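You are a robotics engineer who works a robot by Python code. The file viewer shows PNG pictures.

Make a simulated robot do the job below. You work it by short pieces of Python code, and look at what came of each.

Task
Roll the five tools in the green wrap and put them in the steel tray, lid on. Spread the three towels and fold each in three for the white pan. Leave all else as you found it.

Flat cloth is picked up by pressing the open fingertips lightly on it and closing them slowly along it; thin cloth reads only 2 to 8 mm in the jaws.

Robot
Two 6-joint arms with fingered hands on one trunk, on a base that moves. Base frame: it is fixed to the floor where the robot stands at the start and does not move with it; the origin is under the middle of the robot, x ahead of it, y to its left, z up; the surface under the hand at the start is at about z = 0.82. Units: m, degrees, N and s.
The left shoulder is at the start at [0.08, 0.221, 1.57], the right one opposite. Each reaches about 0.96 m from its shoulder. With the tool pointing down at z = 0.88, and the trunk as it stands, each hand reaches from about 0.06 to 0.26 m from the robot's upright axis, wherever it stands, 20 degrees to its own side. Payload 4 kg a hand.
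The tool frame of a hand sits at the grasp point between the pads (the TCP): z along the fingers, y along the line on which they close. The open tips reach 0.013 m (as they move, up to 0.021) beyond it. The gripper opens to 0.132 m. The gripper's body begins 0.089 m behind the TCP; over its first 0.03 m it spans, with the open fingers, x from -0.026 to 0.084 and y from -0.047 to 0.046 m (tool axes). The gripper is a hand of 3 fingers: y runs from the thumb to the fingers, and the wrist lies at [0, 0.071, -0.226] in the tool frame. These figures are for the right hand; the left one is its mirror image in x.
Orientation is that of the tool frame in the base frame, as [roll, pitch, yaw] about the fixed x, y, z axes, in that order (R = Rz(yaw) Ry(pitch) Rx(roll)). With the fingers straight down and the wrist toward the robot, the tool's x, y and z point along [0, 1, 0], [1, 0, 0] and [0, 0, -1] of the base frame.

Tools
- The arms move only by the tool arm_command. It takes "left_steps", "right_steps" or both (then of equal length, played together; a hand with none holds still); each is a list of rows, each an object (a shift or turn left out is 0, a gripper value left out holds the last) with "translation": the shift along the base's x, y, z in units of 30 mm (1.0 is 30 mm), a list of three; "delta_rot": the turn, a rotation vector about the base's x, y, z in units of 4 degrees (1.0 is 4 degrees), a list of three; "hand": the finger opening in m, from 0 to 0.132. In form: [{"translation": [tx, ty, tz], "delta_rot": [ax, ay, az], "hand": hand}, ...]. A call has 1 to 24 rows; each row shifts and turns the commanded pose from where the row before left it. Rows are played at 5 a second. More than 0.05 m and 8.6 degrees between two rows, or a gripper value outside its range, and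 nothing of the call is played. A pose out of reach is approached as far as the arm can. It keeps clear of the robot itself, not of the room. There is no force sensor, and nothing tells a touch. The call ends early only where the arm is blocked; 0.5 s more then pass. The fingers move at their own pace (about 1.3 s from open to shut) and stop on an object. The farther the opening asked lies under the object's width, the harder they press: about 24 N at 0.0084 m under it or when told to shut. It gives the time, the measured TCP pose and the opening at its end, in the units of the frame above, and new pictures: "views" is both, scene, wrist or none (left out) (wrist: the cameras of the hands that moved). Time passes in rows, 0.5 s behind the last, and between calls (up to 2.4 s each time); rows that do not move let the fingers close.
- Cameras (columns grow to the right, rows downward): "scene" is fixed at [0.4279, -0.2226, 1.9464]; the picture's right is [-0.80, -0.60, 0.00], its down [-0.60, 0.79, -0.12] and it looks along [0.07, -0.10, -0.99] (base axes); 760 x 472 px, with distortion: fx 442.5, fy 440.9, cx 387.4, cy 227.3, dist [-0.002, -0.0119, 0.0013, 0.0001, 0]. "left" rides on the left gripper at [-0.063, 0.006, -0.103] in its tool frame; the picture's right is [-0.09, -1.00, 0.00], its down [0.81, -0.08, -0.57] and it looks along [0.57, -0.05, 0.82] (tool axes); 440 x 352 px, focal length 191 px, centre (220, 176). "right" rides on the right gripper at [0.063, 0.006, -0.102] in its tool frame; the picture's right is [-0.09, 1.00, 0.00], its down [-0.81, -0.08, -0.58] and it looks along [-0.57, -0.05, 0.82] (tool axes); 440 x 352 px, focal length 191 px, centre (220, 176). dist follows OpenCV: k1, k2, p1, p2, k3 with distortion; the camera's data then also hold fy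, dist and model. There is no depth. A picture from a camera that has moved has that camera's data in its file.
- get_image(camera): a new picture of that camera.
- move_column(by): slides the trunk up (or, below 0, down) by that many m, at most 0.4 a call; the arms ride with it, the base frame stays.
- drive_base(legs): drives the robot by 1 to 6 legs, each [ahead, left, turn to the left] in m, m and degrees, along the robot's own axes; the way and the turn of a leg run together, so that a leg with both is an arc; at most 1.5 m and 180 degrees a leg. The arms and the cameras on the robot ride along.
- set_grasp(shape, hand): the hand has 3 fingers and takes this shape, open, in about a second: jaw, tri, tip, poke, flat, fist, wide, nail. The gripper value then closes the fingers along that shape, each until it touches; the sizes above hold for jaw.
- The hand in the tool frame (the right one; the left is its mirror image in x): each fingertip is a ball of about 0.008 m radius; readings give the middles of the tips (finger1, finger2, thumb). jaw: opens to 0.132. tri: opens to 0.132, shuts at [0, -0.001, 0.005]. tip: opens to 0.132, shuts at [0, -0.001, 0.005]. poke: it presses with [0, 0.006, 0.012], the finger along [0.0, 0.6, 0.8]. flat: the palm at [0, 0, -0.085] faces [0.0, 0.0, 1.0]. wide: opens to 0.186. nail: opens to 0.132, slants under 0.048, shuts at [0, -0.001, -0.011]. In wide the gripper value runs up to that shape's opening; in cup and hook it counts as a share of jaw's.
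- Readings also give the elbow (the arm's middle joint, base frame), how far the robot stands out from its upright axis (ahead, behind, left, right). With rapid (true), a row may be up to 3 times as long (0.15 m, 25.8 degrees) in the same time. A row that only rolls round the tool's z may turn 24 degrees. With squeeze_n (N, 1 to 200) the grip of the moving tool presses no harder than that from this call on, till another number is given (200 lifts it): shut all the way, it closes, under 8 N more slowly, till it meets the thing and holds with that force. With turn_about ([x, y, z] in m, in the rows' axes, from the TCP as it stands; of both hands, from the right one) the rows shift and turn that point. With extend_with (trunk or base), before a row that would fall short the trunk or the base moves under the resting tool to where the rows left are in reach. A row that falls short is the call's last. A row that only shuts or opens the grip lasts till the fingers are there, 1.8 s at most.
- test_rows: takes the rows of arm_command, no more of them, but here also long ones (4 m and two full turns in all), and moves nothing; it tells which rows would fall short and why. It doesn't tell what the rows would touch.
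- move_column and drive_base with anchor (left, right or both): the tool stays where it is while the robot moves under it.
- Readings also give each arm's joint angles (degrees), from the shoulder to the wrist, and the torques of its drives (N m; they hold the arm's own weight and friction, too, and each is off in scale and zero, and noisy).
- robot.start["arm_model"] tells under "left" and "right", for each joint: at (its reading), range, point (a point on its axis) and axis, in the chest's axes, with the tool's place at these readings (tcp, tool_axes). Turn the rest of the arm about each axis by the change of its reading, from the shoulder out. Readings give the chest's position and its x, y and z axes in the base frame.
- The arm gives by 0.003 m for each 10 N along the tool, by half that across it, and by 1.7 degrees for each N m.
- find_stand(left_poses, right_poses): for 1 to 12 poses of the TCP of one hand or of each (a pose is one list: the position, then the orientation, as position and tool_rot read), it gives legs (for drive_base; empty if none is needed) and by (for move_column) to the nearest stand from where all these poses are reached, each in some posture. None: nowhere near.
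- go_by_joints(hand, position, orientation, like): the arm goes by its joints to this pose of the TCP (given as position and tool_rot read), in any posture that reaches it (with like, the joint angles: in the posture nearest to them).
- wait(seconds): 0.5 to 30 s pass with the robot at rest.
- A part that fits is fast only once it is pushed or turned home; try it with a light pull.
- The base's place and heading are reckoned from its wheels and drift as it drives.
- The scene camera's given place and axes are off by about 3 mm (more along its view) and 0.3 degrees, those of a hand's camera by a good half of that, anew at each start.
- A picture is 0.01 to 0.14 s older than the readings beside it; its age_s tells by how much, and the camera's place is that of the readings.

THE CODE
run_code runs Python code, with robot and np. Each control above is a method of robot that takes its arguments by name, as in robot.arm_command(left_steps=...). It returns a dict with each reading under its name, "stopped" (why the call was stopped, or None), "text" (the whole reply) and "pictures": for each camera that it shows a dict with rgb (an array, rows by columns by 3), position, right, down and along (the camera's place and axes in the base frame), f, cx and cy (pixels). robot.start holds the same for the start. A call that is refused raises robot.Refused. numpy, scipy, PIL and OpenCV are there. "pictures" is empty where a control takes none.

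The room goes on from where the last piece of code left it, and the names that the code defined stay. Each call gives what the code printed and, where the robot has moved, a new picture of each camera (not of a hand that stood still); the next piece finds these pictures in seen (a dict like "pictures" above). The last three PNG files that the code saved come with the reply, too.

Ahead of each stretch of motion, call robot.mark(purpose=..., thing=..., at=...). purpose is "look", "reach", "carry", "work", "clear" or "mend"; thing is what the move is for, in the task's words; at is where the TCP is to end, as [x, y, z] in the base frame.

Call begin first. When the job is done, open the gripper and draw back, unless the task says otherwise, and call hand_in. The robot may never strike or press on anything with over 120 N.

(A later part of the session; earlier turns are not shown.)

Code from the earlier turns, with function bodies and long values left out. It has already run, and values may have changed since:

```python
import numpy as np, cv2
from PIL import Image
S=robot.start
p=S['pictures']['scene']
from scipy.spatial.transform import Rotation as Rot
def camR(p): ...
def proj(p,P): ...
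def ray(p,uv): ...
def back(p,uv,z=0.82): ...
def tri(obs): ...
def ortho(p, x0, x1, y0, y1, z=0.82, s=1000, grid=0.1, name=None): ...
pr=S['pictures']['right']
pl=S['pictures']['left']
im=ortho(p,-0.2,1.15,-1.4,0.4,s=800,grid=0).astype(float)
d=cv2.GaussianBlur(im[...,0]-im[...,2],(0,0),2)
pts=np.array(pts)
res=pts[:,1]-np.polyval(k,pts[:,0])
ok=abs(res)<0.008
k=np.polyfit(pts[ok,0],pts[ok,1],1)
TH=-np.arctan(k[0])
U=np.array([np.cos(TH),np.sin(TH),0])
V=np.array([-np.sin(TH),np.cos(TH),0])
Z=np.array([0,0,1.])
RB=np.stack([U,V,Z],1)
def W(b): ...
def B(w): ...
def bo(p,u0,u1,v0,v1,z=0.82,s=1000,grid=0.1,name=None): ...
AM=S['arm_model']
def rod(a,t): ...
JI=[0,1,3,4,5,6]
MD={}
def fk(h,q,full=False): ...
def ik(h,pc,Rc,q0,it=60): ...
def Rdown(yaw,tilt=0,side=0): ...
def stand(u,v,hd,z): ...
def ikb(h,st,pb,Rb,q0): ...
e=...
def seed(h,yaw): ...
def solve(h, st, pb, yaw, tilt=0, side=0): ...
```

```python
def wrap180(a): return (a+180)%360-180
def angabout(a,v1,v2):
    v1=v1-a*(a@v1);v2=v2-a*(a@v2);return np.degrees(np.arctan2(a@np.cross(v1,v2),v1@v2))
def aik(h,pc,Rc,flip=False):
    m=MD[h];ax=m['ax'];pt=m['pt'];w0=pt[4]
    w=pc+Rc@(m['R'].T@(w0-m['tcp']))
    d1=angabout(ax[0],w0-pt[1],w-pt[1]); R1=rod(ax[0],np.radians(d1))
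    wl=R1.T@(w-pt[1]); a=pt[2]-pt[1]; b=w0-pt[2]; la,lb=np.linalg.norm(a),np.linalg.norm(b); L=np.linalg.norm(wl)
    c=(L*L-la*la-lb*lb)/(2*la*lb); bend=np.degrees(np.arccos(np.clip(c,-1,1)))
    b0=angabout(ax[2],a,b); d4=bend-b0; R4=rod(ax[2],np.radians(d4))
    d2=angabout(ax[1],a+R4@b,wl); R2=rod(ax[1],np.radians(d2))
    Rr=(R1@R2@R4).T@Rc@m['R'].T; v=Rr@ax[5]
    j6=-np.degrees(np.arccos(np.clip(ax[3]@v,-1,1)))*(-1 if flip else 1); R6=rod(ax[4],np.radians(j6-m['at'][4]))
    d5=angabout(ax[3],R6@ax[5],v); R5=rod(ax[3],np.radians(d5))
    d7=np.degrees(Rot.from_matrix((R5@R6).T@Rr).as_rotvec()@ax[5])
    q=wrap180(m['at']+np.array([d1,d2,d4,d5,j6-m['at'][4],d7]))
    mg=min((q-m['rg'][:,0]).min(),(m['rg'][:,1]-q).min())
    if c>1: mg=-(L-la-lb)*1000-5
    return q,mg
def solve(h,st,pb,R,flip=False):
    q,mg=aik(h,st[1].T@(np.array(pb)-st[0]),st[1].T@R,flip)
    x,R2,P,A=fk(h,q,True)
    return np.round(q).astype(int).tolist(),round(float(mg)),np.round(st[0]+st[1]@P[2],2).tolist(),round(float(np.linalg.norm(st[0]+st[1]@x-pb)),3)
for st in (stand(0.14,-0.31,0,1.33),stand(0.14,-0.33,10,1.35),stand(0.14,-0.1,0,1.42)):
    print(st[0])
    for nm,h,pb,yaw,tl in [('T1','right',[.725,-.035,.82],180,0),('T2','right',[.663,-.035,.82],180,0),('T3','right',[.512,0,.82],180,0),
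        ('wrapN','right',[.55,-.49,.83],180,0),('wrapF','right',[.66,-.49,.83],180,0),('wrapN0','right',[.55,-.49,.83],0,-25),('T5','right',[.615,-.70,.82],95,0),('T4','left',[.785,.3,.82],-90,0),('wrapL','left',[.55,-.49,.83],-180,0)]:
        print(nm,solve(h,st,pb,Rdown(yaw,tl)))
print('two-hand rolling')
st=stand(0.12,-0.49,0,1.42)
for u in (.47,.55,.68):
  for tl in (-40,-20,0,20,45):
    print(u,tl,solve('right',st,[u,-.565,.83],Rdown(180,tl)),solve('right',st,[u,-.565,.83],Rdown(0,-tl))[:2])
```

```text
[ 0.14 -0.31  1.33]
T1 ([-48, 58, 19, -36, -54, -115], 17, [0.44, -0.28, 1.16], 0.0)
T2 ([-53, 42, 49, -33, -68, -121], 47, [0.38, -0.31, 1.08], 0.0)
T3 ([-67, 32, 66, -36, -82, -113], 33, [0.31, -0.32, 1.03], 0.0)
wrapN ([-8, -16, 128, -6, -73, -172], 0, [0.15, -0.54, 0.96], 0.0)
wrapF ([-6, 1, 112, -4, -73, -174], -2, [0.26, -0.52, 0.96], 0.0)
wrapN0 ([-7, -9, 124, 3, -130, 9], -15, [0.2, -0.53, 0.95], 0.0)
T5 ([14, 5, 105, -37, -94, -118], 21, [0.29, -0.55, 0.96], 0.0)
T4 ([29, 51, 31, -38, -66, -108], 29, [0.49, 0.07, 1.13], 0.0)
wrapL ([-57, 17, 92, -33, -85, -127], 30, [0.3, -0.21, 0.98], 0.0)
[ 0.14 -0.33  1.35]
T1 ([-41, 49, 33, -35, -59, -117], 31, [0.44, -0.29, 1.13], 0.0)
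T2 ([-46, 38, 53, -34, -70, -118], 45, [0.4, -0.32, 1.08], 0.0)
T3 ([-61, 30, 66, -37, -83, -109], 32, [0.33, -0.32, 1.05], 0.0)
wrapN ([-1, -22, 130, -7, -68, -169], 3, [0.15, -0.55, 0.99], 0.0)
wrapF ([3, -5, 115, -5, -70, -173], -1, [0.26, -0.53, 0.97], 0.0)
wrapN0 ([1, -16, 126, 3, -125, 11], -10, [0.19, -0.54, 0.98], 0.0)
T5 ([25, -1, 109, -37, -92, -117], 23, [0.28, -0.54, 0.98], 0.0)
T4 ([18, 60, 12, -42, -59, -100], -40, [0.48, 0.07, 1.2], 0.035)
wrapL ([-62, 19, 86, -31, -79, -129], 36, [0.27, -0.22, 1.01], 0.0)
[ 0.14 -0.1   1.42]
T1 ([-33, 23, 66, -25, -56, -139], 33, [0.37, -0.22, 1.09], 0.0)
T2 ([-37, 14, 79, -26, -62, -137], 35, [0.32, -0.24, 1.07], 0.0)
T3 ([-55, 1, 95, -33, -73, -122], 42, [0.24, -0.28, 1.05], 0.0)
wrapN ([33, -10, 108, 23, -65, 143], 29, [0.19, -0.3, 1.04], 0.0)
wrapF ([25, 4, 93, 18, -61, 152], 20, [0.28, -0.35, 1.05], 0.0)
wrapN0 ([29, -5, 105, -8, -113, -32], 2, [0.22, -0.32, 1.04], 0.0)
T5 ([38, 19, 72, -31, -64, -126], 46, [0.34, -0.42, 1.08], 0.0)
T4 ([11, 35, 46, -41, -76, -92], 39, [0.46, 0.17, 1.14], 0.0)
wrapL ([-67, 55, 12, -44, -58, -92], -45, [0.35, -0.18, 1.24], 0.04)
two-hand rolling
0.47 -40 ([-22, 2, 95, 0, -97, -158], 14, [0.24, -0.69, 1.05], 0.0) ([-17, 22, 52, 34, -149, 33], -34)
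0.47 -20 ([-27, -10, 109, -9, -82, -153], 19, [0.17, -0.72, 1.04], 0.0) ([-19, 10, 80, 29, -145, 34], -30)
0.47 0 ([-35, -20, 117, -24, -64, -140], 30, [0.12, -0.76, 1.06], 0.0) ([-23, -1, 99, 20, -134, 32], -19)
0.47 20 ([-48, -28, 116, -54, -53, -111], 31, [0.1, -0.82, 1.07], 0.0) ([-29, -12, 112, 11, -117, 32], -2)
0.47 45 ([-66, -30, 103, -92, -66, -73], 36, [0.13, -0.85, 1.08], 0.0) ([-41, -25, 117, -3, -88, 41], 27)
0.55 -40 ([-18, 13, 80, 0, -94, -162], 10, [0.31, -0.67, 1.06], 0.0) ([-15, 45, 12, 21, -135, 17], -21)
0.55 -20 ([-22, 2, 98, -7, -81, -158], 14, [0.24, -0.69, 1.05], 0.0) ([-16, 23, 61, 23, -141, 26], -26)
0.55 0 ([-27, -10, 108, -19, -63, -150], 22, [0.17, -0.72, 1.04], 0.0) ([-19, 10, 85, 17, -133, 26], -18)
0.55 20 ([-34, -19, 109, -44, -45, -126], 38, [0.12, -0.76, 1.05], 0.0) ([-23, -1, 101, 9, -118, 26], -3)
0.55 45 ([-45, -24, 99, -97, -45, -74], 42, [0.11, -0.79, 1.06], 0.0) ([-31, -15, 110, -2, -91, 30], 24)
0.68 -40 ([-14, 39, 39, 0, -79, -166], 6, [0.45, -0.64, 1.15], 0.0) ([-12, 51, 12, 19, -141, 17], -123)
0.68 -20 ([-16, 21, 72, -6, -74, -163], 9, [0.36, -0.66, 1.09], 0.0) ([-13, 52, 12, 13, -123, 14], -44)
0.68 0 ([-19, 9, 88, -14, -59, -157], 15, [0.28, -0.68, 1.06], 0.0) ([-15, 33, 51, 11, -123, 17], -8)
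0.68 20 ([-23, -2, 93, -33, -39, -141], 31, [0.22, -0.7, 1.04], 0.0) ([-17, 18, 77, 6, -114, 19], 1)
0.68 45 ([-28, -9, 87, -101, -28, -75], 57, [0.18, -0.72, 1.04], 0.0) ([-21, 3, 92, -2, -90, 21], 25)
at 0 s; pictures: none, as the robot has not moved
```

```python
from scipy.interpolate import PchipInterpolator
R0=np.array([[0,1,0],[1,0,0],[0,0,-1.]])
def RofS(s): return Rot.from_euler('ZYX',s[3:6],degrees=True).as_matrix()@R0
def SofR(R,yaw0=0):
    e=Rot.from_matrix(R@R0.T).as_euler('ZYX',degrees=True); e[0]=yaw0+wrap180(e[0]-yaw0); return e
G=dict(last=S,cur={},log=[])
def meas(h,r=None,yaw0=None):
    r=r or G['last']
    if yaw0 is None: yaw0=G['cur'][h][3] if h in G['cur'] else 0
    R=RB.T@Rot.from_euler('xyz',r[h+'_tool_rot'],degrees=True).as_matrix()
    return np.r_[B(r[h+'_position']),SofR(R,yaw0),r[h+'_opening']]
def sync(hs=('left','right'),keep_open=True):
    for h in hs:
        o=G['cur'][h][6] if (h in G['cur'] and keep_open) else None
        G['cur'][h]=meas(h)
        G['cur'][h][6]=min(0.132,G['cur'][h][6]) if o is None else o
sync()
def chest(r=None):
    r=r or G['last']; return (B(r['chest position']),RB.T@np.array(r['chest axes']).T)
def fill(s0,w):
    s=s0.copy()
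    if isinstance(w,dict):
        for k,v in w.items():
            if k in('u','v','z','yaw','tilt','side','o'): s[('u','v','z','yaw','tilt','side','o').index(k)]=v
            elif k in('du','dv','dz'): s[('du','dv','dz').index(k)]+=v
    else:
        for i,v in enumerate(w):
            if v is not None: s[i]=v
    return s
def plan(wps,vmax=0.04,wmax=7.5,omax=0.02,ease=True,n=None,start=None):
    """wps: {hand:[waypoints]} (same count) -> {hand: states per row}; vmax may be a list per segment"""
    K={}
    for h,ws in wps.items():
        k=[(start or G['cur'])[h].copy()]
        for w in ws:k.append(fill(k[-1],w))
        K[h]=np.array(k)
    m=len(k)-1; vm=np.broadcast_to(vmax,(m,))
    dt=np.full(m,1e-2)
    for h,k in K.items():
        for i in range(m):
            a=np.degrees(Rot.from_matrix(RofS(k[i+1])@RofS(k[i]).T).magnitude()); a=max(a,abs(k[i+1,3]-k[i,3]))
            dt[i]=max(dt[i],np.linalg.norm(k[i+1,:3]-k[i,:3])/vm[i],a/wmax,abs(k[i+1,6]-k[i,6])/omax)
    T=np.r_[0,np.cumsum(dt)]
    N=n or int(np.ceil(T[-1]+(1.0 if ease else 0)-1e-6))
    while True:
        x=np.arange(N+1)/N
        if ease and N>2:
            w=np.ones(N); w[0]=w[-1]=0.5; x=np.r_[0,np.cumsum(w)]/w.sum()
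        out={}
        for h,k in K.items():
            out[h]=PchipInterpolator(T,k,axis=0)(x*T[-1]) if m>1 else k[0]+x[:,None]*(k[1]-k[0])
        ok=all(np.linalg.norm(np.diff(o[:,:3],axis=0),axis=1).max()<0.0495 and max(np.degrees(Rot.from_matrix(RofS(o[i+1])@RofS(o[i]).T).magnitude()) for i in range(N))<8.5 for o in out.values())
        if ok: return out
        N+=1
def torows(o):
    return [dict(translation=(W(b[:3]-a[:3])/0.03).tolist(),delta_rot=(W(np.degrees(Rot.from_matrix(RofS(b)@RofS(a).T).as_rotvec()))/4).tolist(),hand=float(np.clip(b[6],0,0.132))) for a,b in zip(o[:-1],o[1:])]
def check(P,st=None,verbose=True):
    st=st or chest(); worst=99
    for h,o in P.items():
        qs=[aik(h,st[1].T@(s[:3]-st[0]),st[1].T@RofS(s)) for s in o]
        Q=np.array([q for q,_ in qs]); mg=np.array([m for _,m in qs]); jump=abs(np.diff(Q,axis=0)).max()
        if verbose: print(h,'rows',len(o)-1,'margin %.0f at %d'%(mg.min(),mg.argmin()),'max joint step %.0f'%jump,'end q',np.round(Q[-1]).astype(int).tolist())
        worst=min(worst,mg[1:].min() if jump<60 else -99)
    return worst
def report(r,hs=('left','right')):
    for h in hs:
        m=meas(h,r); print(h,np.round(m[:3],4).tolist(),np.round(m[3:6],1).tolist(),'open %.4f'%m[6],'err mm',np.round((m[:3]-G['cur'][h][:3])*1000,1).tolist(),np.round(m[3:6]-G['cur'][h][3:6],1).tolist())
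    c=chest(r);print('t',r['time_s'],'chest',np.round(c[0],3).tolist(),'stopped:',r['stopped'])
def play(P,force=False,quiet=False,**kw):
    if check(P,verbose=not quiet)<-1 and not force: raise RuntimeError('model says out of reach')
    rows={h:torows(o) for h,o in P.items()}; N=len(next(iter(rows.values())))
    nc=int(np.ceil(N/24)); cuts=np.linspace(0,N,nc+1).round().astype(int)
    for a,b in zip(cuts[:-1],cuts[1:]):
        r=robot.arm_command(**{h+'_steps':rows[h][a:b] for h in rows},**kw); G['last']=r
        for h in P: G['cur'][h]=P[h][b].copy()
        if r['stopped']:
            print('STOPPED',r['text'][:600]); report(r,tuple(P)); sync(tuple(P)); raise RuntimeError('stopped')
    if not quiet: report(r,tuple(P))
    return r
def cat(*Ps): return {h:np.vstack([Ps[0][h]]+[P[h][1:] for P in Ps[1:]]) for h in Ps[0]}
def ends(P): return {h:o[-1].copy() for h,o in P.items()}
def mark(purpose,thing,at): robot.mark(purpose=purpose,thing=thing,at=np.round(W(np.array(at[:3],float)),3).tolist())
print(G['cur'])
# equivalent relative poses for the stand (0.15,-0.32,0,1.33)
def equiv(s,st):
    c=chest(); Rr=c[1]@st[1].T; s=np.array(s,float)
    s2=s.copy(); s2[:3]=c[0]+Rr@(s[:3]-st[0]); s2[3]+=np.degrees(np.arctan2(Rr[1,0],Rr[0,0])); return s2
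st=stand(0.15,-0.32,0,1.33)
Lp=[0.30,0.22,0.98,-30,0,0,.1]
def dry(wps,st):
    rows={}
    for h,ws in wps.items():
        o=np.array([G['cur'][h]]+[equiv(w,st) for w in ws]); rows[h+'_steps']=torows(o)
    return robot.test_rows(**rows)['text']
print(dry({'left':[[0.5,0.1,.9,-60,0,0,.1],[0.4,0.25,.92,-60,0,0,.1],[0.3,0.3,.92,-30,0,0,.1],[0.3,0.3,.92,-30,0,0,.1],[0.3,0.3,.92,-30,0,0,.1]],
 'right':[[0.6,-.55,.85,90,0,0,.1],[0.6,-.3,.9,170,0,0,.1],[.725,-.035,.82,180,0,0,.05],[.663,-.035,.82,180,0,0,.05],[.512,0,.82,180,0,0,.05]]},st))
```

```text
{'left': array([ 0.54588384,  0.15727405,  0.9618    , 18.29082523,  0.09999985,
        0.10000015,  0.132     ]), 'right': array([ 0.61486467, -0.29257355,  0.9326    , 18.19082523,  0.09999985,
        0.10000015,  0.1317    ])}
left hand would fall short: row 1, 2, 3, 4, 5 (row 1: joint 5 at its end (1 is at the shoulder); short by 0.502 m and 58.0 degrees; another posture of the arm reaches the last pose; with extend_with the robot looks for a place from which the rows are in reach)
right hand would fall short: row 1, 2, 3, 4, 5 (row 1: joint 5 at its end (1 is at the shoulder); short by 0.287 m and 89.0 degrees; another posture of the arm reaches the last pose; with extend_with the robot looks for a place from which the rows are in reach)
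left fingertips at the last pose, as now bent (base frame): [[0.209, 0.572, 1.157], [0.221, 0.593, 1.157], [0.086, 0.657, 1.158]]
right fingertips at the last pose, as now bent (base frame): [[0.289, 0.308, 1.056], [0.289, 0.332, 1.056], [0.438, 0.32, 1.057]]
at 0 s; pictures: scene
```

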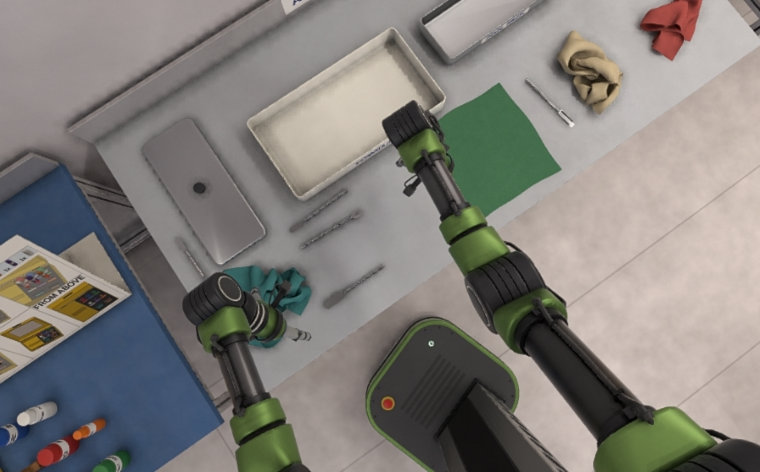

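```python
def dry2(P,k=1):
    N=len(next(iter(P.values())))-1
    idx=np.unique(np.linspace(0,N,min(N,24)+1).round().astype(int))
    t=robot.test_rows(**{h+'_steps':torows(o[idx]) for h,o in P.items()})['text']
    return '\n'.join(l for l in t.split('\n') if 'fingertips at' not in l)
print(check({'right':np.array([G['cur']['right']]*2),'left':np.array([G['cur']['left']]*2)}))
st=stand(0.15,-0.32,0,1.33)
Lpark=equiv([0.30,0.30,0.93,-40,0,0,.1],st)
print(Lpark)
P=plan({'left':[dict(u=0.52,v=0.25,z=1.0,yaw=-20,tilt=-15),dict(u=0.35,v=0.5,z=1.1,yaw=-25,tilt=-10),Lpark,Lpark,Lpark,Lpark],
 'right':[dict(z=0.99,yaw=60,tilt=-10),dict(u=0.6,v=-0.2,z=1.1,yaw=120,tilt=0),equiv([0.6,-.3,.9,170,0,0,.1],st),equiv([.725,-.035,.82,180,0,0,.05],st),equiv([.663,-.035,.82,180,0,0,.05],st),equiv([.512,0,.82,180,0,0,.05],st)]})
check(P);print(dry2(P))
```

```text
right rows 1 margin 1 at 0 max joint step 0 end q [27, 29, 50, -19, -114, -30]
left rows 1 margin 10 at 0 max joint step 0 end q [-23, 49, 20, 15, -105, 23]
0.5568389529791204
[ -0.04719203   0.63538208   1.170488   -21.8093493    0.
   0.           0.1       ]
left rows 45 margin -13 at 17 max joint step 12 end q [70, 8, 122, -40, -109, -131]
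right rows 45 margin 1 at 0 max joint step 18 end q [-68, 33, 65, -37, -82, -112]
left hand would fall short: row 2, 3, 4, 5, 6, 7, 8, 9, 10, 11, 12, 13, 14, 15, 16, 17, 18, 19, 20, 21, 22, 23, 24 (row 2: joint 5 at its end (1 is at the shoulder); short by 0.026 m and 14.0 degrees; another posture of the arm reaches the last pose; with extend_with the robot looks for a place from which the rows are in reach)
right hand would fall short: row 16, 17, 18, 19, 20, 21, 22, 23, 24 (row 16: the arm would meet the other arm; short by 0.034 m and 2.0 degrees; another posture of the arm reaches the last pose; with extend_with the robot looks for a place from which the rows are in reach)
at 0 s; pictures: scene
```

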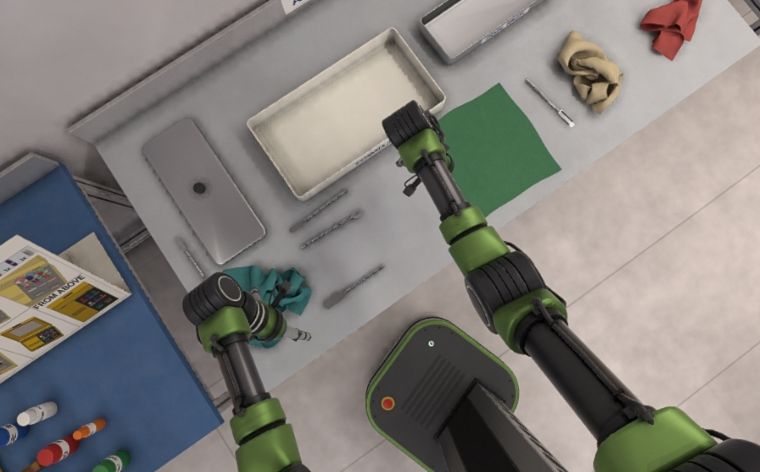

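```python
def jplan(wps,st=None,start=None,vmax=0.045,wmax=8.0):
    st=st or chest(); start=start or G['cur']; Q={};K={}
    for h,ws in wps.items():
        k=[start[h].copy()]
        for w in ws:k.append(fill(k[-1],w))
        K[h]=np.array(k); Q[h]=np.array([aik(h,st[1].T@(s[:3]-st[0]),st[1].T@RofS(s))[0] for s in k])
    m=len(k)-1
    T=np.r_[0,np.cumsum([max(1e-2,max(abs(Q[h][i+1]-Q[h][i]).max() for h in Q)) for i in range(m)])]
    x=np.linspace(0,T[-1],200); D={}
    for h in Q:
        qq=PchipInterpolator(T,Q[h],axis=0)(x); oo=PchipInterpolator(T,K[h][:,6])(x); y=K[h][0,3]; L=[]
        for q,o in zip(qq,oo):
            pc,Rc=fk(h,q); e=SofR(st[1]@Rc,y); y=e[0]; L.append(np.r_[st[0]+st[1]@pc,e,o])
        L=np.array(L); f=(x/T[-1])[:,None]
        L+=(1-f)*(K[h][0]-L[0])+f*(K[h][-1]-L[-1]); D[h]=L
    ds=np.max([np.maximum(np.linalg.norm(np.diff(L[:,:3],axis=0),axis=1)/vmax,np.array([np.degrees(Rot.from_matrix(RofS(L[i+1])@RofS(L[i]).T).magnitude()) for i in range(199)])/wmax) for L in D.values()],axis=0)+1e-6
    s=np.r_[0,np.cumsum(ds)]; N=int(np.ceil(s[-1]+1)); w=np.ones(N); w[0]=w[-1]=.5; xx=np.r_[0,np.cumsum(w)]/w.sum()*s[-1]
    return {h:np.stack([np.interp(xx,s,L[:,j]) for j in range(7)],1) for h,L in D.items()}
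for lp in ([0.30,0.30,0.93,-40,0,0,.1],[0.42,0.28,0.93,-70,0,0,.1]):
    Lpark=equiv(lp,st)
    P=jplan({'left':[Lpark,Lpark,Lpark,Lpark],
     'right':[equiv([0.6,-.3,.9,170,0,0,.1],st),equiv([.725,-.035,.82,180,0,0,.05],st),equiv([.663,-.035,.82,180,0,0,.05],st),equiv([.512,0,.82,180,0,0,.05],st)]})
    check(P);print(dry2(P))
print(np.round(P['left'][::2],2)[:12]);print(np.round(P['right'][::2],2))
```

```text
left rows 38 margin 6 at 25 max joint step 7 end q [70, 8, 122, -40, -109, -131]
right rows 38 margin 1 at 1 max joint step 24 end q [-68, 33, 65, -37, -82, -112]
every row is in reach
left rows 36 margin 10 at 0 max joint step 8 end q [55, 9, 121, -33, -102, -140]
right rows 36 margin 1 at 1 max joint step 25 end q [-68, 33, 65, -37, -82, -112]
every row is in reach
[[  0.55   0.16   0.96  18.29   0.1    0.1    0.13]
 [  0.57   0.2    0.97  14.11  -5.33  -5.01   0.13]
 [  0.6    0.27   0.98   8.28 -13.07  -9.2    0.13]
 [  0.6    0.34   0.99   1.58 -20.47 -10.25   0.12]
 [  0.59   0.41   1.01  -6.56 -26.45  -8.17   0.12]
 [  0.55   0.48   1.03 -16.16 -29.91  -3.5    0.12]
 [  0.5    0.54   1.05 -26.26 -30.06   2.29   0.12]
 [  0.43   0.6    1.07 -35.27 -26.9    7.13   0.11]
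 [  0.36   0.64   1.09 -41.94 -21.46   9.49   0.11]
 [  0.27   0.66   1.11 -46.44 -14.95   9.2    0.11]
 [  0.19   0.67   1.14 -49.38  -8.25   6.57   0.1 ]
 [  0.1    0.66   1.16 -51.29  -2.04   2.03   0.1 ]]
[[ 6.1000e-01 -2.9000e-01  9.3000e-01  1.8190e+01  1.0000e-01  1.0000e-01
   1.3000e-01]
 [ 6.3000e-01 -2.5000e-01  9.5000e-01  2.8880e+01 -4.5200e+00  2.2000e+00
   1.3000e-01]
 [ 6.4000e-01 -1.9000e-01  9.7000e-01  4.3530e+01 -1.0010e+01  3.5500e+00
   1.3000e-01]
 [ 6.4000e-01 -1.4000e-01  1.0000e+00  5.8790e+01 -1.4430e+01  3.4900e+00
   1.3000e-01]
 [ 6.2000e-01 -9.0000e-02  1.0300e+00  7.4620e+01 -1.7550e+01  2.3600e+00
   1.3000e-01]
 [ 6.0000e-01 -4.0000e-02  1.0500e+00  9.0860e+01 -1.9210e+01  6.2000e-01
   1.3000e-01]
 [ 5.7000e-01  0.0000e+00  1.0700e+00  1.0723e+02 -1.9390e+01 -1.2100e+00
   1.3000e-01]
 [ 5.4000e-01  3.0000e-02  1.0900e+00  1.2335e+02 -1.8210e+01 -2.6000e+00
   1.2000e-01]
 [ 5.1000e-01  6.0000e-02  1.1000e+00  1.3844e+02 -1.6020e+01 -3.2000e+00
   1.2000e-01]
 [ 4.8000e-01  8.0000e-02  1.1200e+00  1.5259e+02 -1.3120e+01 -2.9100e+00
   1.2000e-01]
 [ 4.6000e-01  1.0000e-01  1.1200e+00  1.6624e+02 -9.5600e+00 -1.7900e+00
   1.1000e-01]
 [ 4.3000e-01  1.3000e-01  1.1300e+00  1.8034e+02 -4.7100e+00 -9.0000e-02
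   1.1000e-01]
 [ 4.3000e-01  1.9000e-01  1.1300e+00  1.9018e+02  2.3700e+00 -3.8000e-01
   9.0000e-02]
 [ 4.7000e-01  2.7000e-01  1.1100e+00  1.9157e+02  4.0200e+00 -1.5000e-01
   8.0000e-02]
 [ 4.9000e-01  3.5000e-01  1.0800e+00  1.9295e+02  4.0500e+00  2.0000e-01
   7.0000e-02]
 [ 4.8000e-01  4.4000e-01  1.0600e+00  1.9633e+02  9.3000e-01  1.1000e-01
   5.0000e-02]
 [ 4.0000e-01  4.3000e-01  1.0600e+00  1.9822e+02  1.0000e-02 -1.0000e-02
   5.0000e-02]
 [ 3.1000e-01  4.2000e-01  1.0600e+00  1.9818e+02 -1.9000e-01  1.3000e-01
   5.0000e-02]
 [ 2.5000e-01  4.2000e-01  1.0600e+00  1.9819e+02  0.0000e+00  0.0000e+00
   5.0000e-02]]
at 0 s; pictures: scene
```

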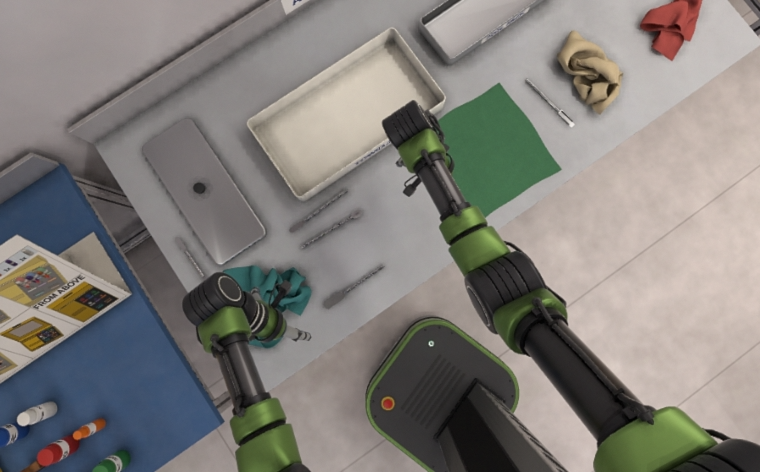

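```python
def basepose(r=None):
    x,y,hd=(r or G['last'])['robot x, y, heading']; b=B([x,y,0]); return np.array([b[0],b[1],hd-np.degrees(TH)])
def drive(u,v,hd=0,**kw):
    b=basepose(); d=rod(Z,-np.radians(b[2]))@np.array([u-b[0],v-b[1],0]); th=np.radians(hd-b[2])
    d=rod(Z,-th/2)@d*((th/2)/np.sin(th/2) if abs(th)>1e-6 else 1)
    r=robot.drive_base(legs=[[float(d[0]),float(d[1]),float(np.degrees(th))]],**kw); G['last']=r; sync()
    print('base',np.round(basepose(),3),'stopped',r['stopped'],'t',r['time_s']); return r
def column(by,**kw):
    r=robot.move_column(by=float(by),**kw); G['last']=r; sync(); report(r); return r
mark('reach','tools',[0.66,-0.04,0.9])
r=drive(0.14,-0.31,0)
print(r['text'])
```

```text
base [ 0.148 -0.312  0.391] stopped None t 3.0
time_s: 3.0
left_position: [0.574, -0.5361, 0.9615]
left_tool_rot: [-179.9, -0.1, 72.2]
left_opening: 0.1321
left_shape: jaw
left_fingertips: [[-0.0127, 0.0746, 0.0048], [0.0123, 0.0739, 0.0051], [0.0003, -0.0762, 0.0041]]
left_joint angles: [-23.5, 44.8, 0.0, 27.2, 15.7, -108.9, 23.7]
left_joint torques: [1.59, 20.08, -0.24, 5.6, 0.24, -0.62, 0.08]
left_elbow: [0.4025, -0.3466, 1.3325]
right_position: [0.3669, -0.9395, 0.9316]
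right_tool_rot: [-179.8, -0.3, 72.1]
right_opening: 0.1317
right_shape: jaw
right_fingertips: [[0.0119, 0.0741, 0.0048], [-0.0121, 0.0741, 0.0046], [-0.0004, -0.0747, 0.0038]]
right_joint angles: [27.4, 28.0, 0.0, 52.2, -19.0, -115.6, -30.1]
right_joint torques: [-2.98, 12.82, -1.98, 7.09, -0.25, -0.8, -0.11]
right_elbow: [0.1963, -0.7255, 1.2564]
trunk travel left (down, up): [-0.823, 0.017]
robot x, y, heading: [0.0437, -0.3425, -17.8]
stands out: [0.703, 0.29, 0.311, 0.525]
chest position: [0.0441, -0.347, 1.5707]
chest axes: [[0.9524, -0.3047, -0.0034], [0.3047, 0.9524, 0.0024], [0.0025, -0.0033, 1.0]]
at 3 s; pictures: scene, right, left
```

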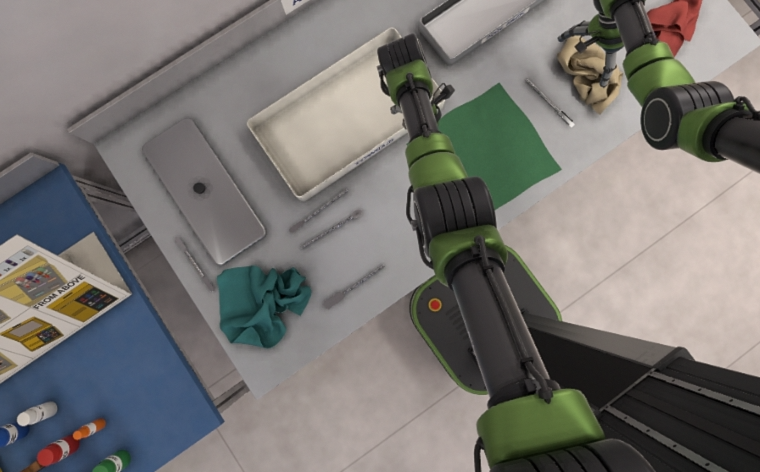

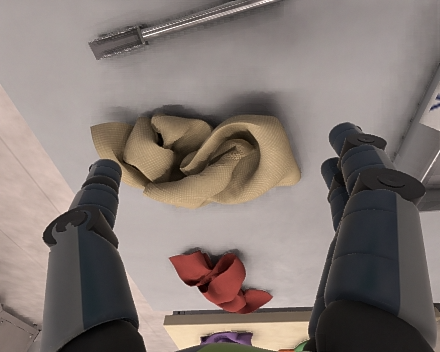

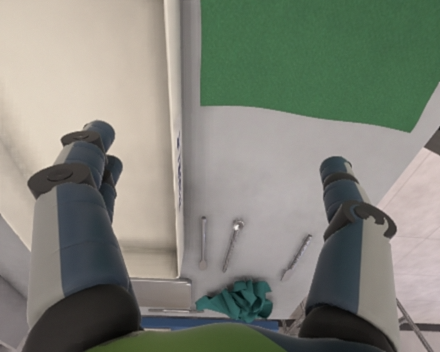

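```python
PIC={'start':S['pictures'],'A':dict(seen)}
def big(p,name,k=3,box=None):
    im=Image.fromarray(p['rgb'])
    if box: im=im.crop(box)
    im.resize((int(im.width*k),int(im.height*k)),Image.BICUBIC).save(name)
a=bo(seen['scene'],0.40,0.85,-0.95,0.40,s=1100,grid=0.05)
b=bo(seen['left'],0.40,0.85,-0.95,0.40,s=1100,grid=0.05)
c=bo(seen['right'],0.40,0.85,-0.95,0.40,s=1100,grid=0.05)
b=np.where((np.arange(b.shape[1])>1100*0.98)[None,:,None],c,b)
Image.fromarray(np.vstack([a,b])).save('o0.png')
big(seen['right'],'r0.png');big(seen['left'],'l0.png')
```

```text
at 3 s; pictures: o0.png, r0.png, l0.png
```

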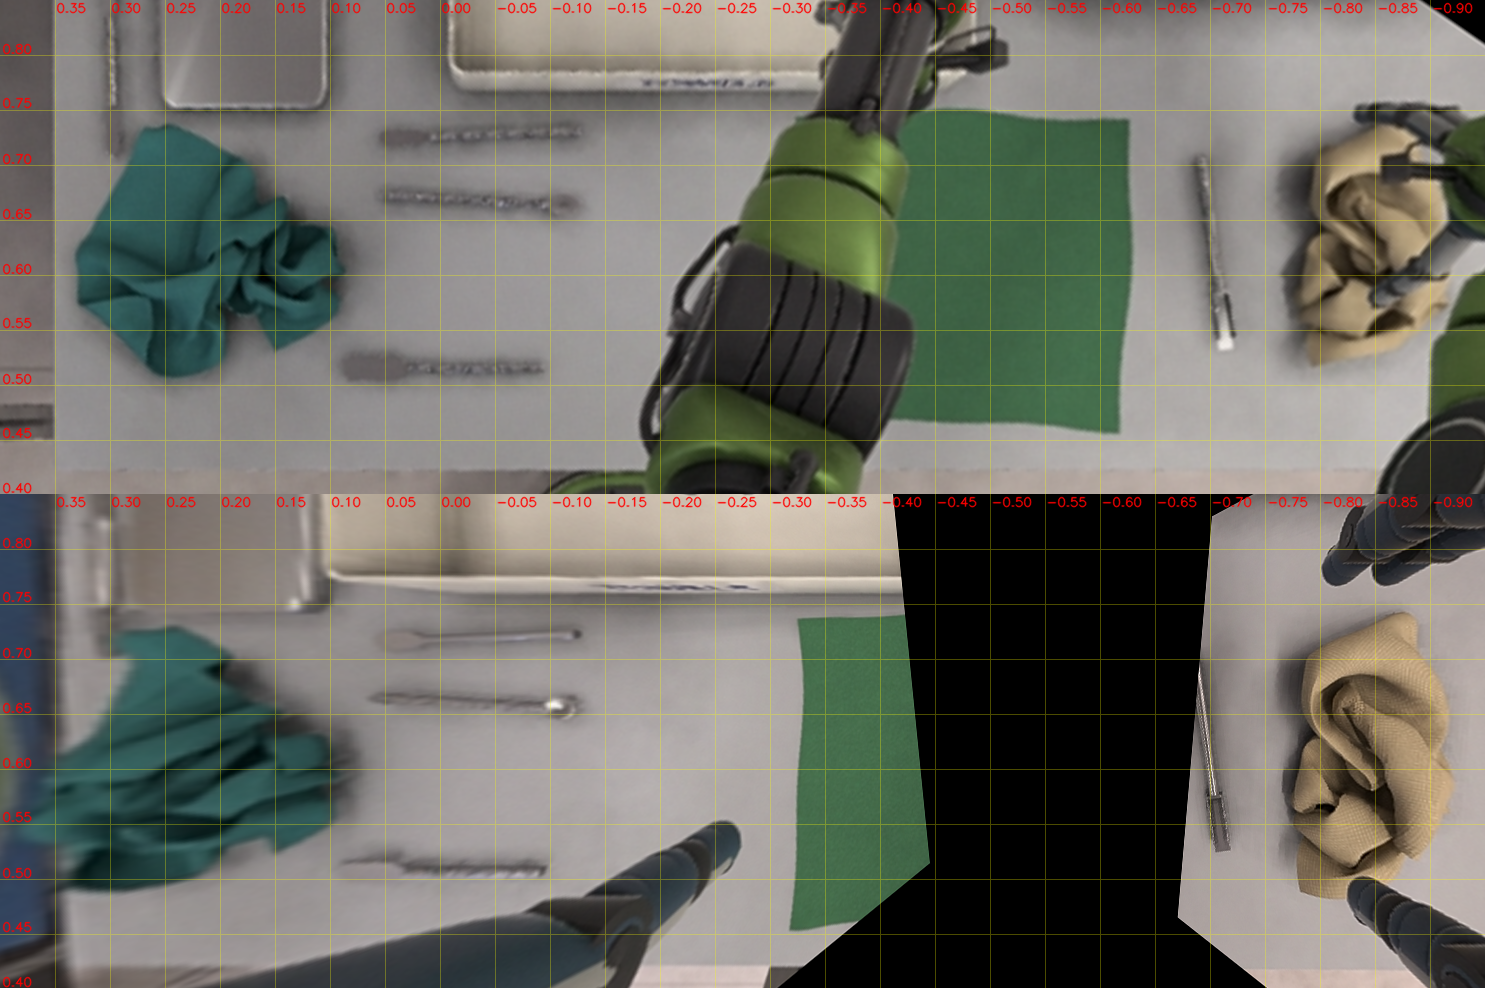

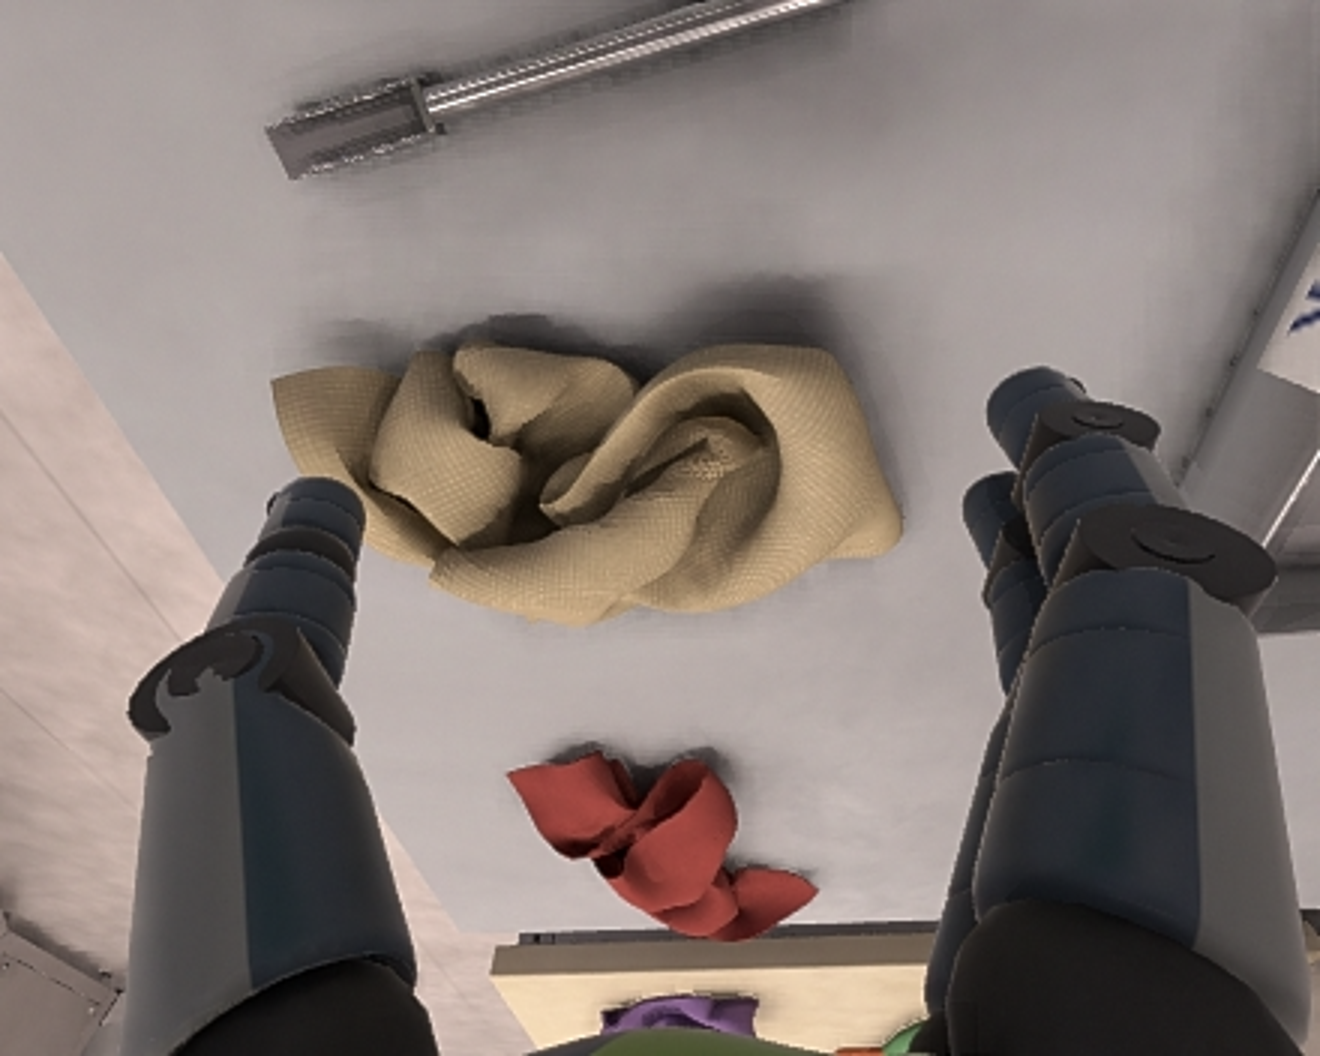

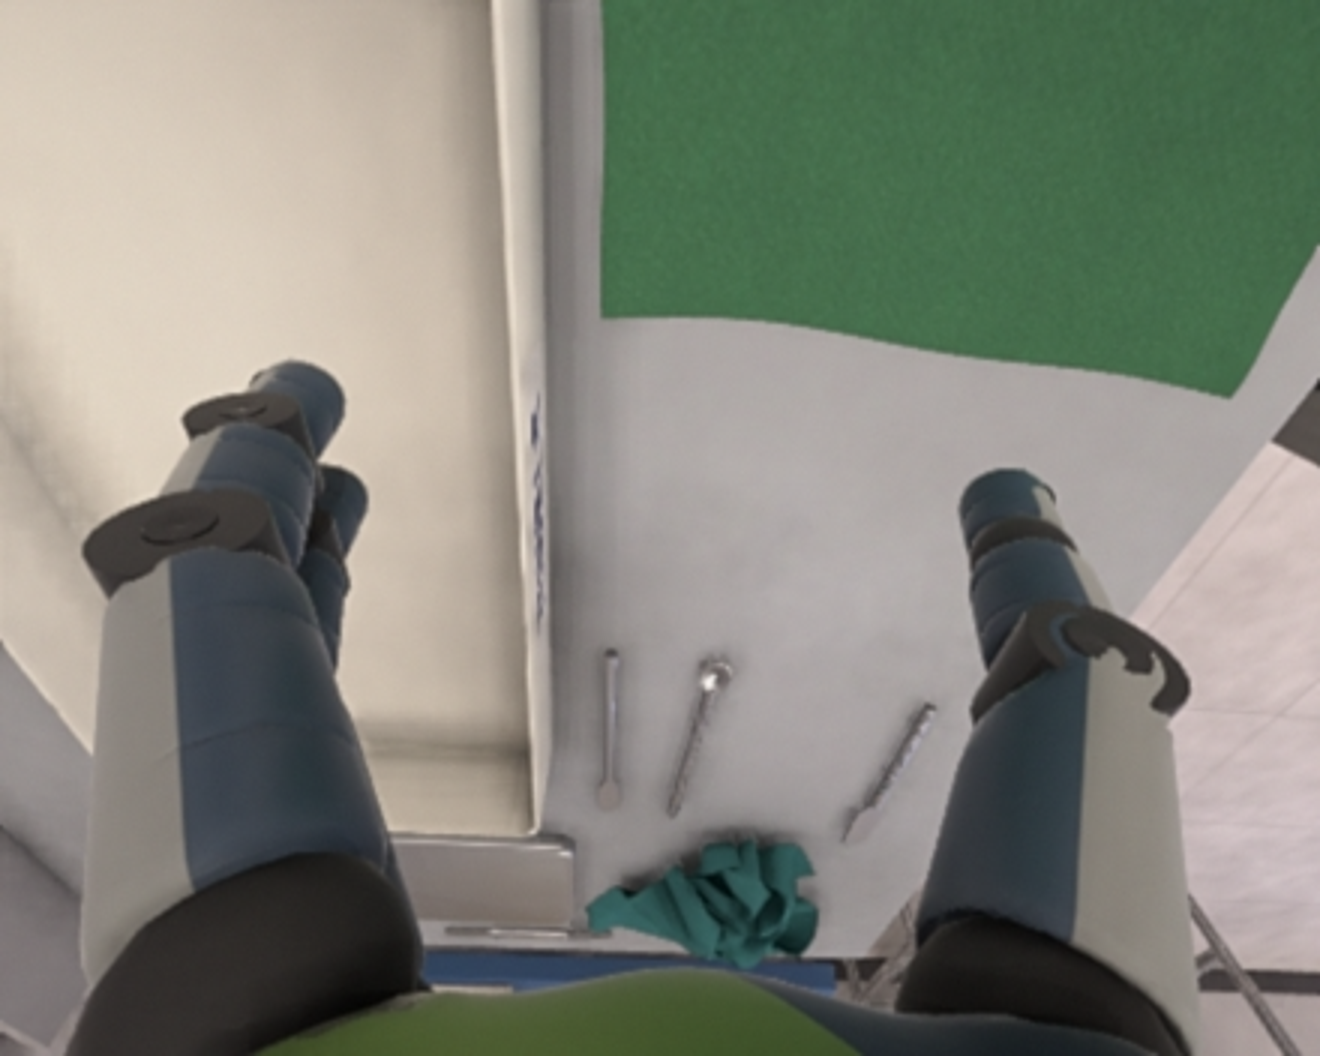

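```python
mark('reach','tools',[0.51,-0.03,0.9])
for h in('right','left'):
    G['last']=robot.set_grasp(shape='nail',hand=h)
print(G['last']['right_fingertips'],G['last']['left_fingertips'],G['last']['right_opening'])
sync(keep_open=False)
P=jplan({'left':[[0.42,0.28,0.95+.24,-70,0,0,.022]],'right':[[.508,-0.03,.90+.24,180,0,0,.022]]})
check(P);print(dry2(P))
print(np.round(np.c_[P['left'][::2,:4],P['right'][::2,:4]],2))
```

```text
[[0.0119, 0.0741, 0.0048], [-0.0121, 0.0741, 0.0046], [-0.0004, -0.0747, 0.0038]] [[-0.0127, 0.0746, 0.0048], [0.0123, 0.0739, 0.0051], [0.0003, -0.0762, 0.0041]] 0.1317
left rows 24 margin 9 at 0 max joint step 7 end q [54, 10, 124, -34, -106, -142]
right rows 24 margin 0 at 0 max joint step 4 end q [-67, 29, 85, -37, -95, -122]
every row is in reach
[[ 7.1000e-01 -3.3000e-01  9.6000e-01  4.9000e-01  6.4000e-01 -7.8000e-01
   9.3000e-01  4.9000e-01]
 [ 7.5000e-01 -3.0000e-01  9.7000e-01 -3.8500e+00  6.8000e-01 -7.3000e-01
   9.4000e-01  1.2070e+01]
 [ 7.9000e-01 -2.4000e-01  9.8000e-01 -9.7600e+00  7.2000e-01 -6.7000e-01
   9.6000e-01  2.7610e+01]
 [ 8.2000e-01 -1.8000e-01  1.0000e+00 -1.6370e+01  7.5000e-01 -5.9000e-01
   9.7000e-01  4.3320e+01]
 [ 8.3000e-01 -1.1000e-01  1.0200e+00 -2.4130e+01  7.6000e-01 -5.2000e-01
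   9.9000e-01  5.9190e+01]
 [ 8.2000e-01 -4.0000e-02  1.0400e+00 -3.3050e+01  7.6000e-01 -4.4000e-01
   1.0100e+00  7.5200e+01]
 [ 8.0000e-01  3.0000e-02  1.0600e+00 -4.2410e+01  7.5000e-01 -3.6000e-01
   1.0300e+00  9.1290e+01]
 [ 7.6000e-01  9.0000e-02  1.0800e+00 -5.1060e+01  7.3000e-01 -2.9000e-01
   1.0500e+00  1.0737e+02]
 [ 7.1000e-01  1.5000e-01  1.1000e+00 -5.8080e+01  7.0000e-01 -2.2000e-01
   1.0600e+00  1.2336e+02]
 [ 6.4000e-01  2.1000e-01  1.1200e+00 -6.3220e+01  6.5000e-01 -1.6000e-01
   1.0800e+00  1.3921e+02]
 [ 5.7000e-01  2.5000e-01  1.1500e+00 -6.6670e+01  6.0000e-01 -1.0000e-01
   1.1000e+00  1.5463e+02]
 [ 4.8000e-01  2.7000e-01  1.1700e+00 -6.8880e+01  5.5000e-01 -6.0000e-02
   1.1200e+00  1.6934e+02]
 [ 4.2000e-01  2.8000e-01  1.1900e+00 -7.0000e+01  5.1000e-01 -3.0000e-02
   1.1400e+00  1.8000e+02]]
at 5 s; pictures: scene
```

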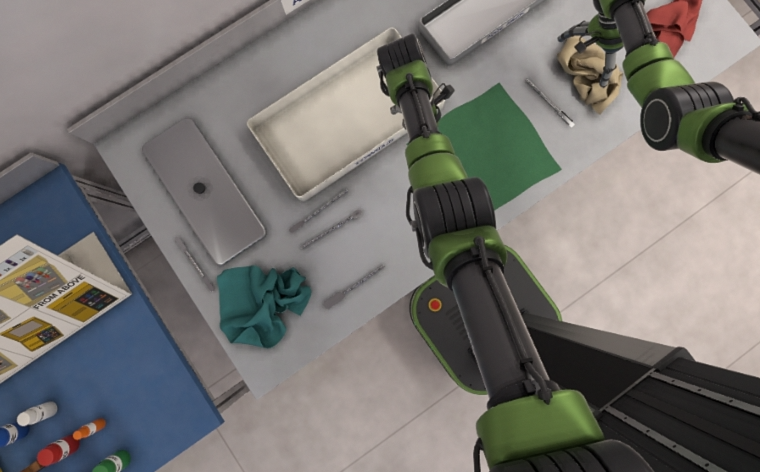

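```python
np.set_printoptions(suppress=True,linewidth=160)
play(P)
r=column(-0.24)
print(r['right_fingertips'],r['left_fingertips'],r['right_joint angles'],r['right_joint torques'],r['right_elbow'],r['left_elbow'])
```

```text
left rows 24 margin 9 at 0 max joint step 7 end q [54, 10, 124, -34, -106, -142]
right rows 24 margin 0 at 0 max joint step 4 end q [-67, 29, 85, -37, -95, -122]
left [0.4175, 0.2821, 1.1908] [-70.1, 0.1, 0.1] open 0.0229 err mm [-2.5, 2.1, 0.8] [-0.1, 0.1, 0.1]
right [0.5057, -0.0283, 1.143] [180.0, -0.1, -0.2] open 0.0228 err mm [-2.3, 1.7, 3.0] [-0.0, -0.1, -0.2]
t 11.1 chest [0.147, -0.309, 1.57] stopped: None
left [0.4172, 0.2815, 0.951] [-70.1, 0.1, 0.1] open 0.0229 err mm [0.0, 0.0, 0.0] [0.0, 0.0, 0.0]
right [0.5038, -0.0291, 0.9039] [180.0, -0.1, -0.1] open 0.0228 err mm [0.0, 0.0, 0.0] [0.0, 0.0, 0.0]
t 14.5 chest [0.147, -0.309, 1.332] stopped: None
[[0.0117, 0.0191, -0.0119], [-0.0122, 0.0191, -0.0108], [-0.0003, -0.0192, -0.012]] [[-0.0122, 0.0196, -0.0115], [0.0118, 0.02, -0.0109], [-0.0004, -0.0194, -0.0124]] [-67.2, 29.0, 0.0, 86.2, -36.6, -95.8, -122.5] [-2.11, 13.95, -1.15, 7.1, -0.51, 0.34, -0.1] [0.1877, -0.4111, 1.02] [0.2665, -0.0959, 0.9686]
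at 14 s; pictures: scene, right, left
```

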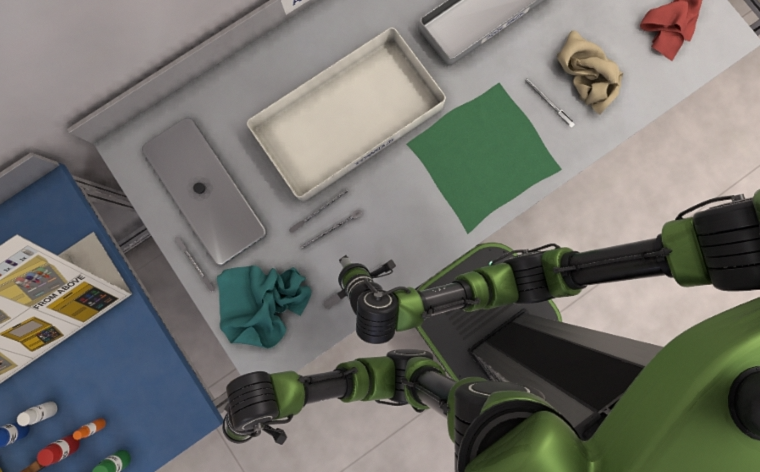

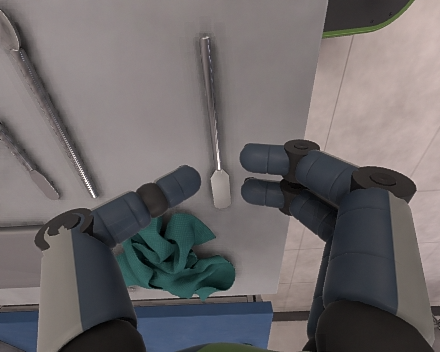

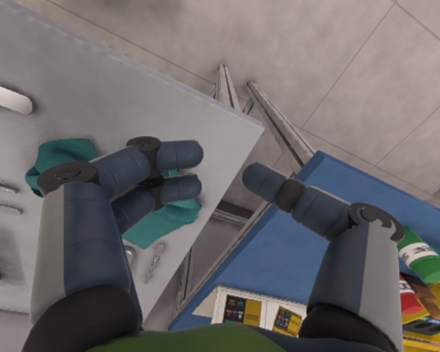

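```python
PIC['T3']=dict(seen)
bo(seen['right'],0.46,0.76,-0.15,0.12,z=0.824,s=3500,grid=0.02,name='o0.png')
def tips(h,r=None):
    r=r or G['last']; m=meas(h,r); return m[:3]+np.array(r[h+'_fingertips'])@RofS(m).T
def drawtips(p,h,name,k=3,pts=None):
    im=cv2.resize(p['rgb'],None,fx=k,fy=k,interpolation=cv2.INTER_CUBIC)
    for t in tips(h):
        uv=(proj(p,W(t))+.5)*k; d=(W(t)-p['position'])@p['along']
        cv2.circle(im,tuple(uv.astype(int)),int(0.008*p['f']/d*k),(255,255,0),1)
    for t in (pts if pts is not None else []):
        uv=(proj(p,W(t))+.5)*k; cv2.drawMarker(im,tuple(uv.astype(int)),(255,0,255),0,12,1)
    Image.fromarray(im).save(name)
drawtips(seen['right'],'right','r0.png')
```

```text
at 14 s; pictures: o0.png, r0.png
```

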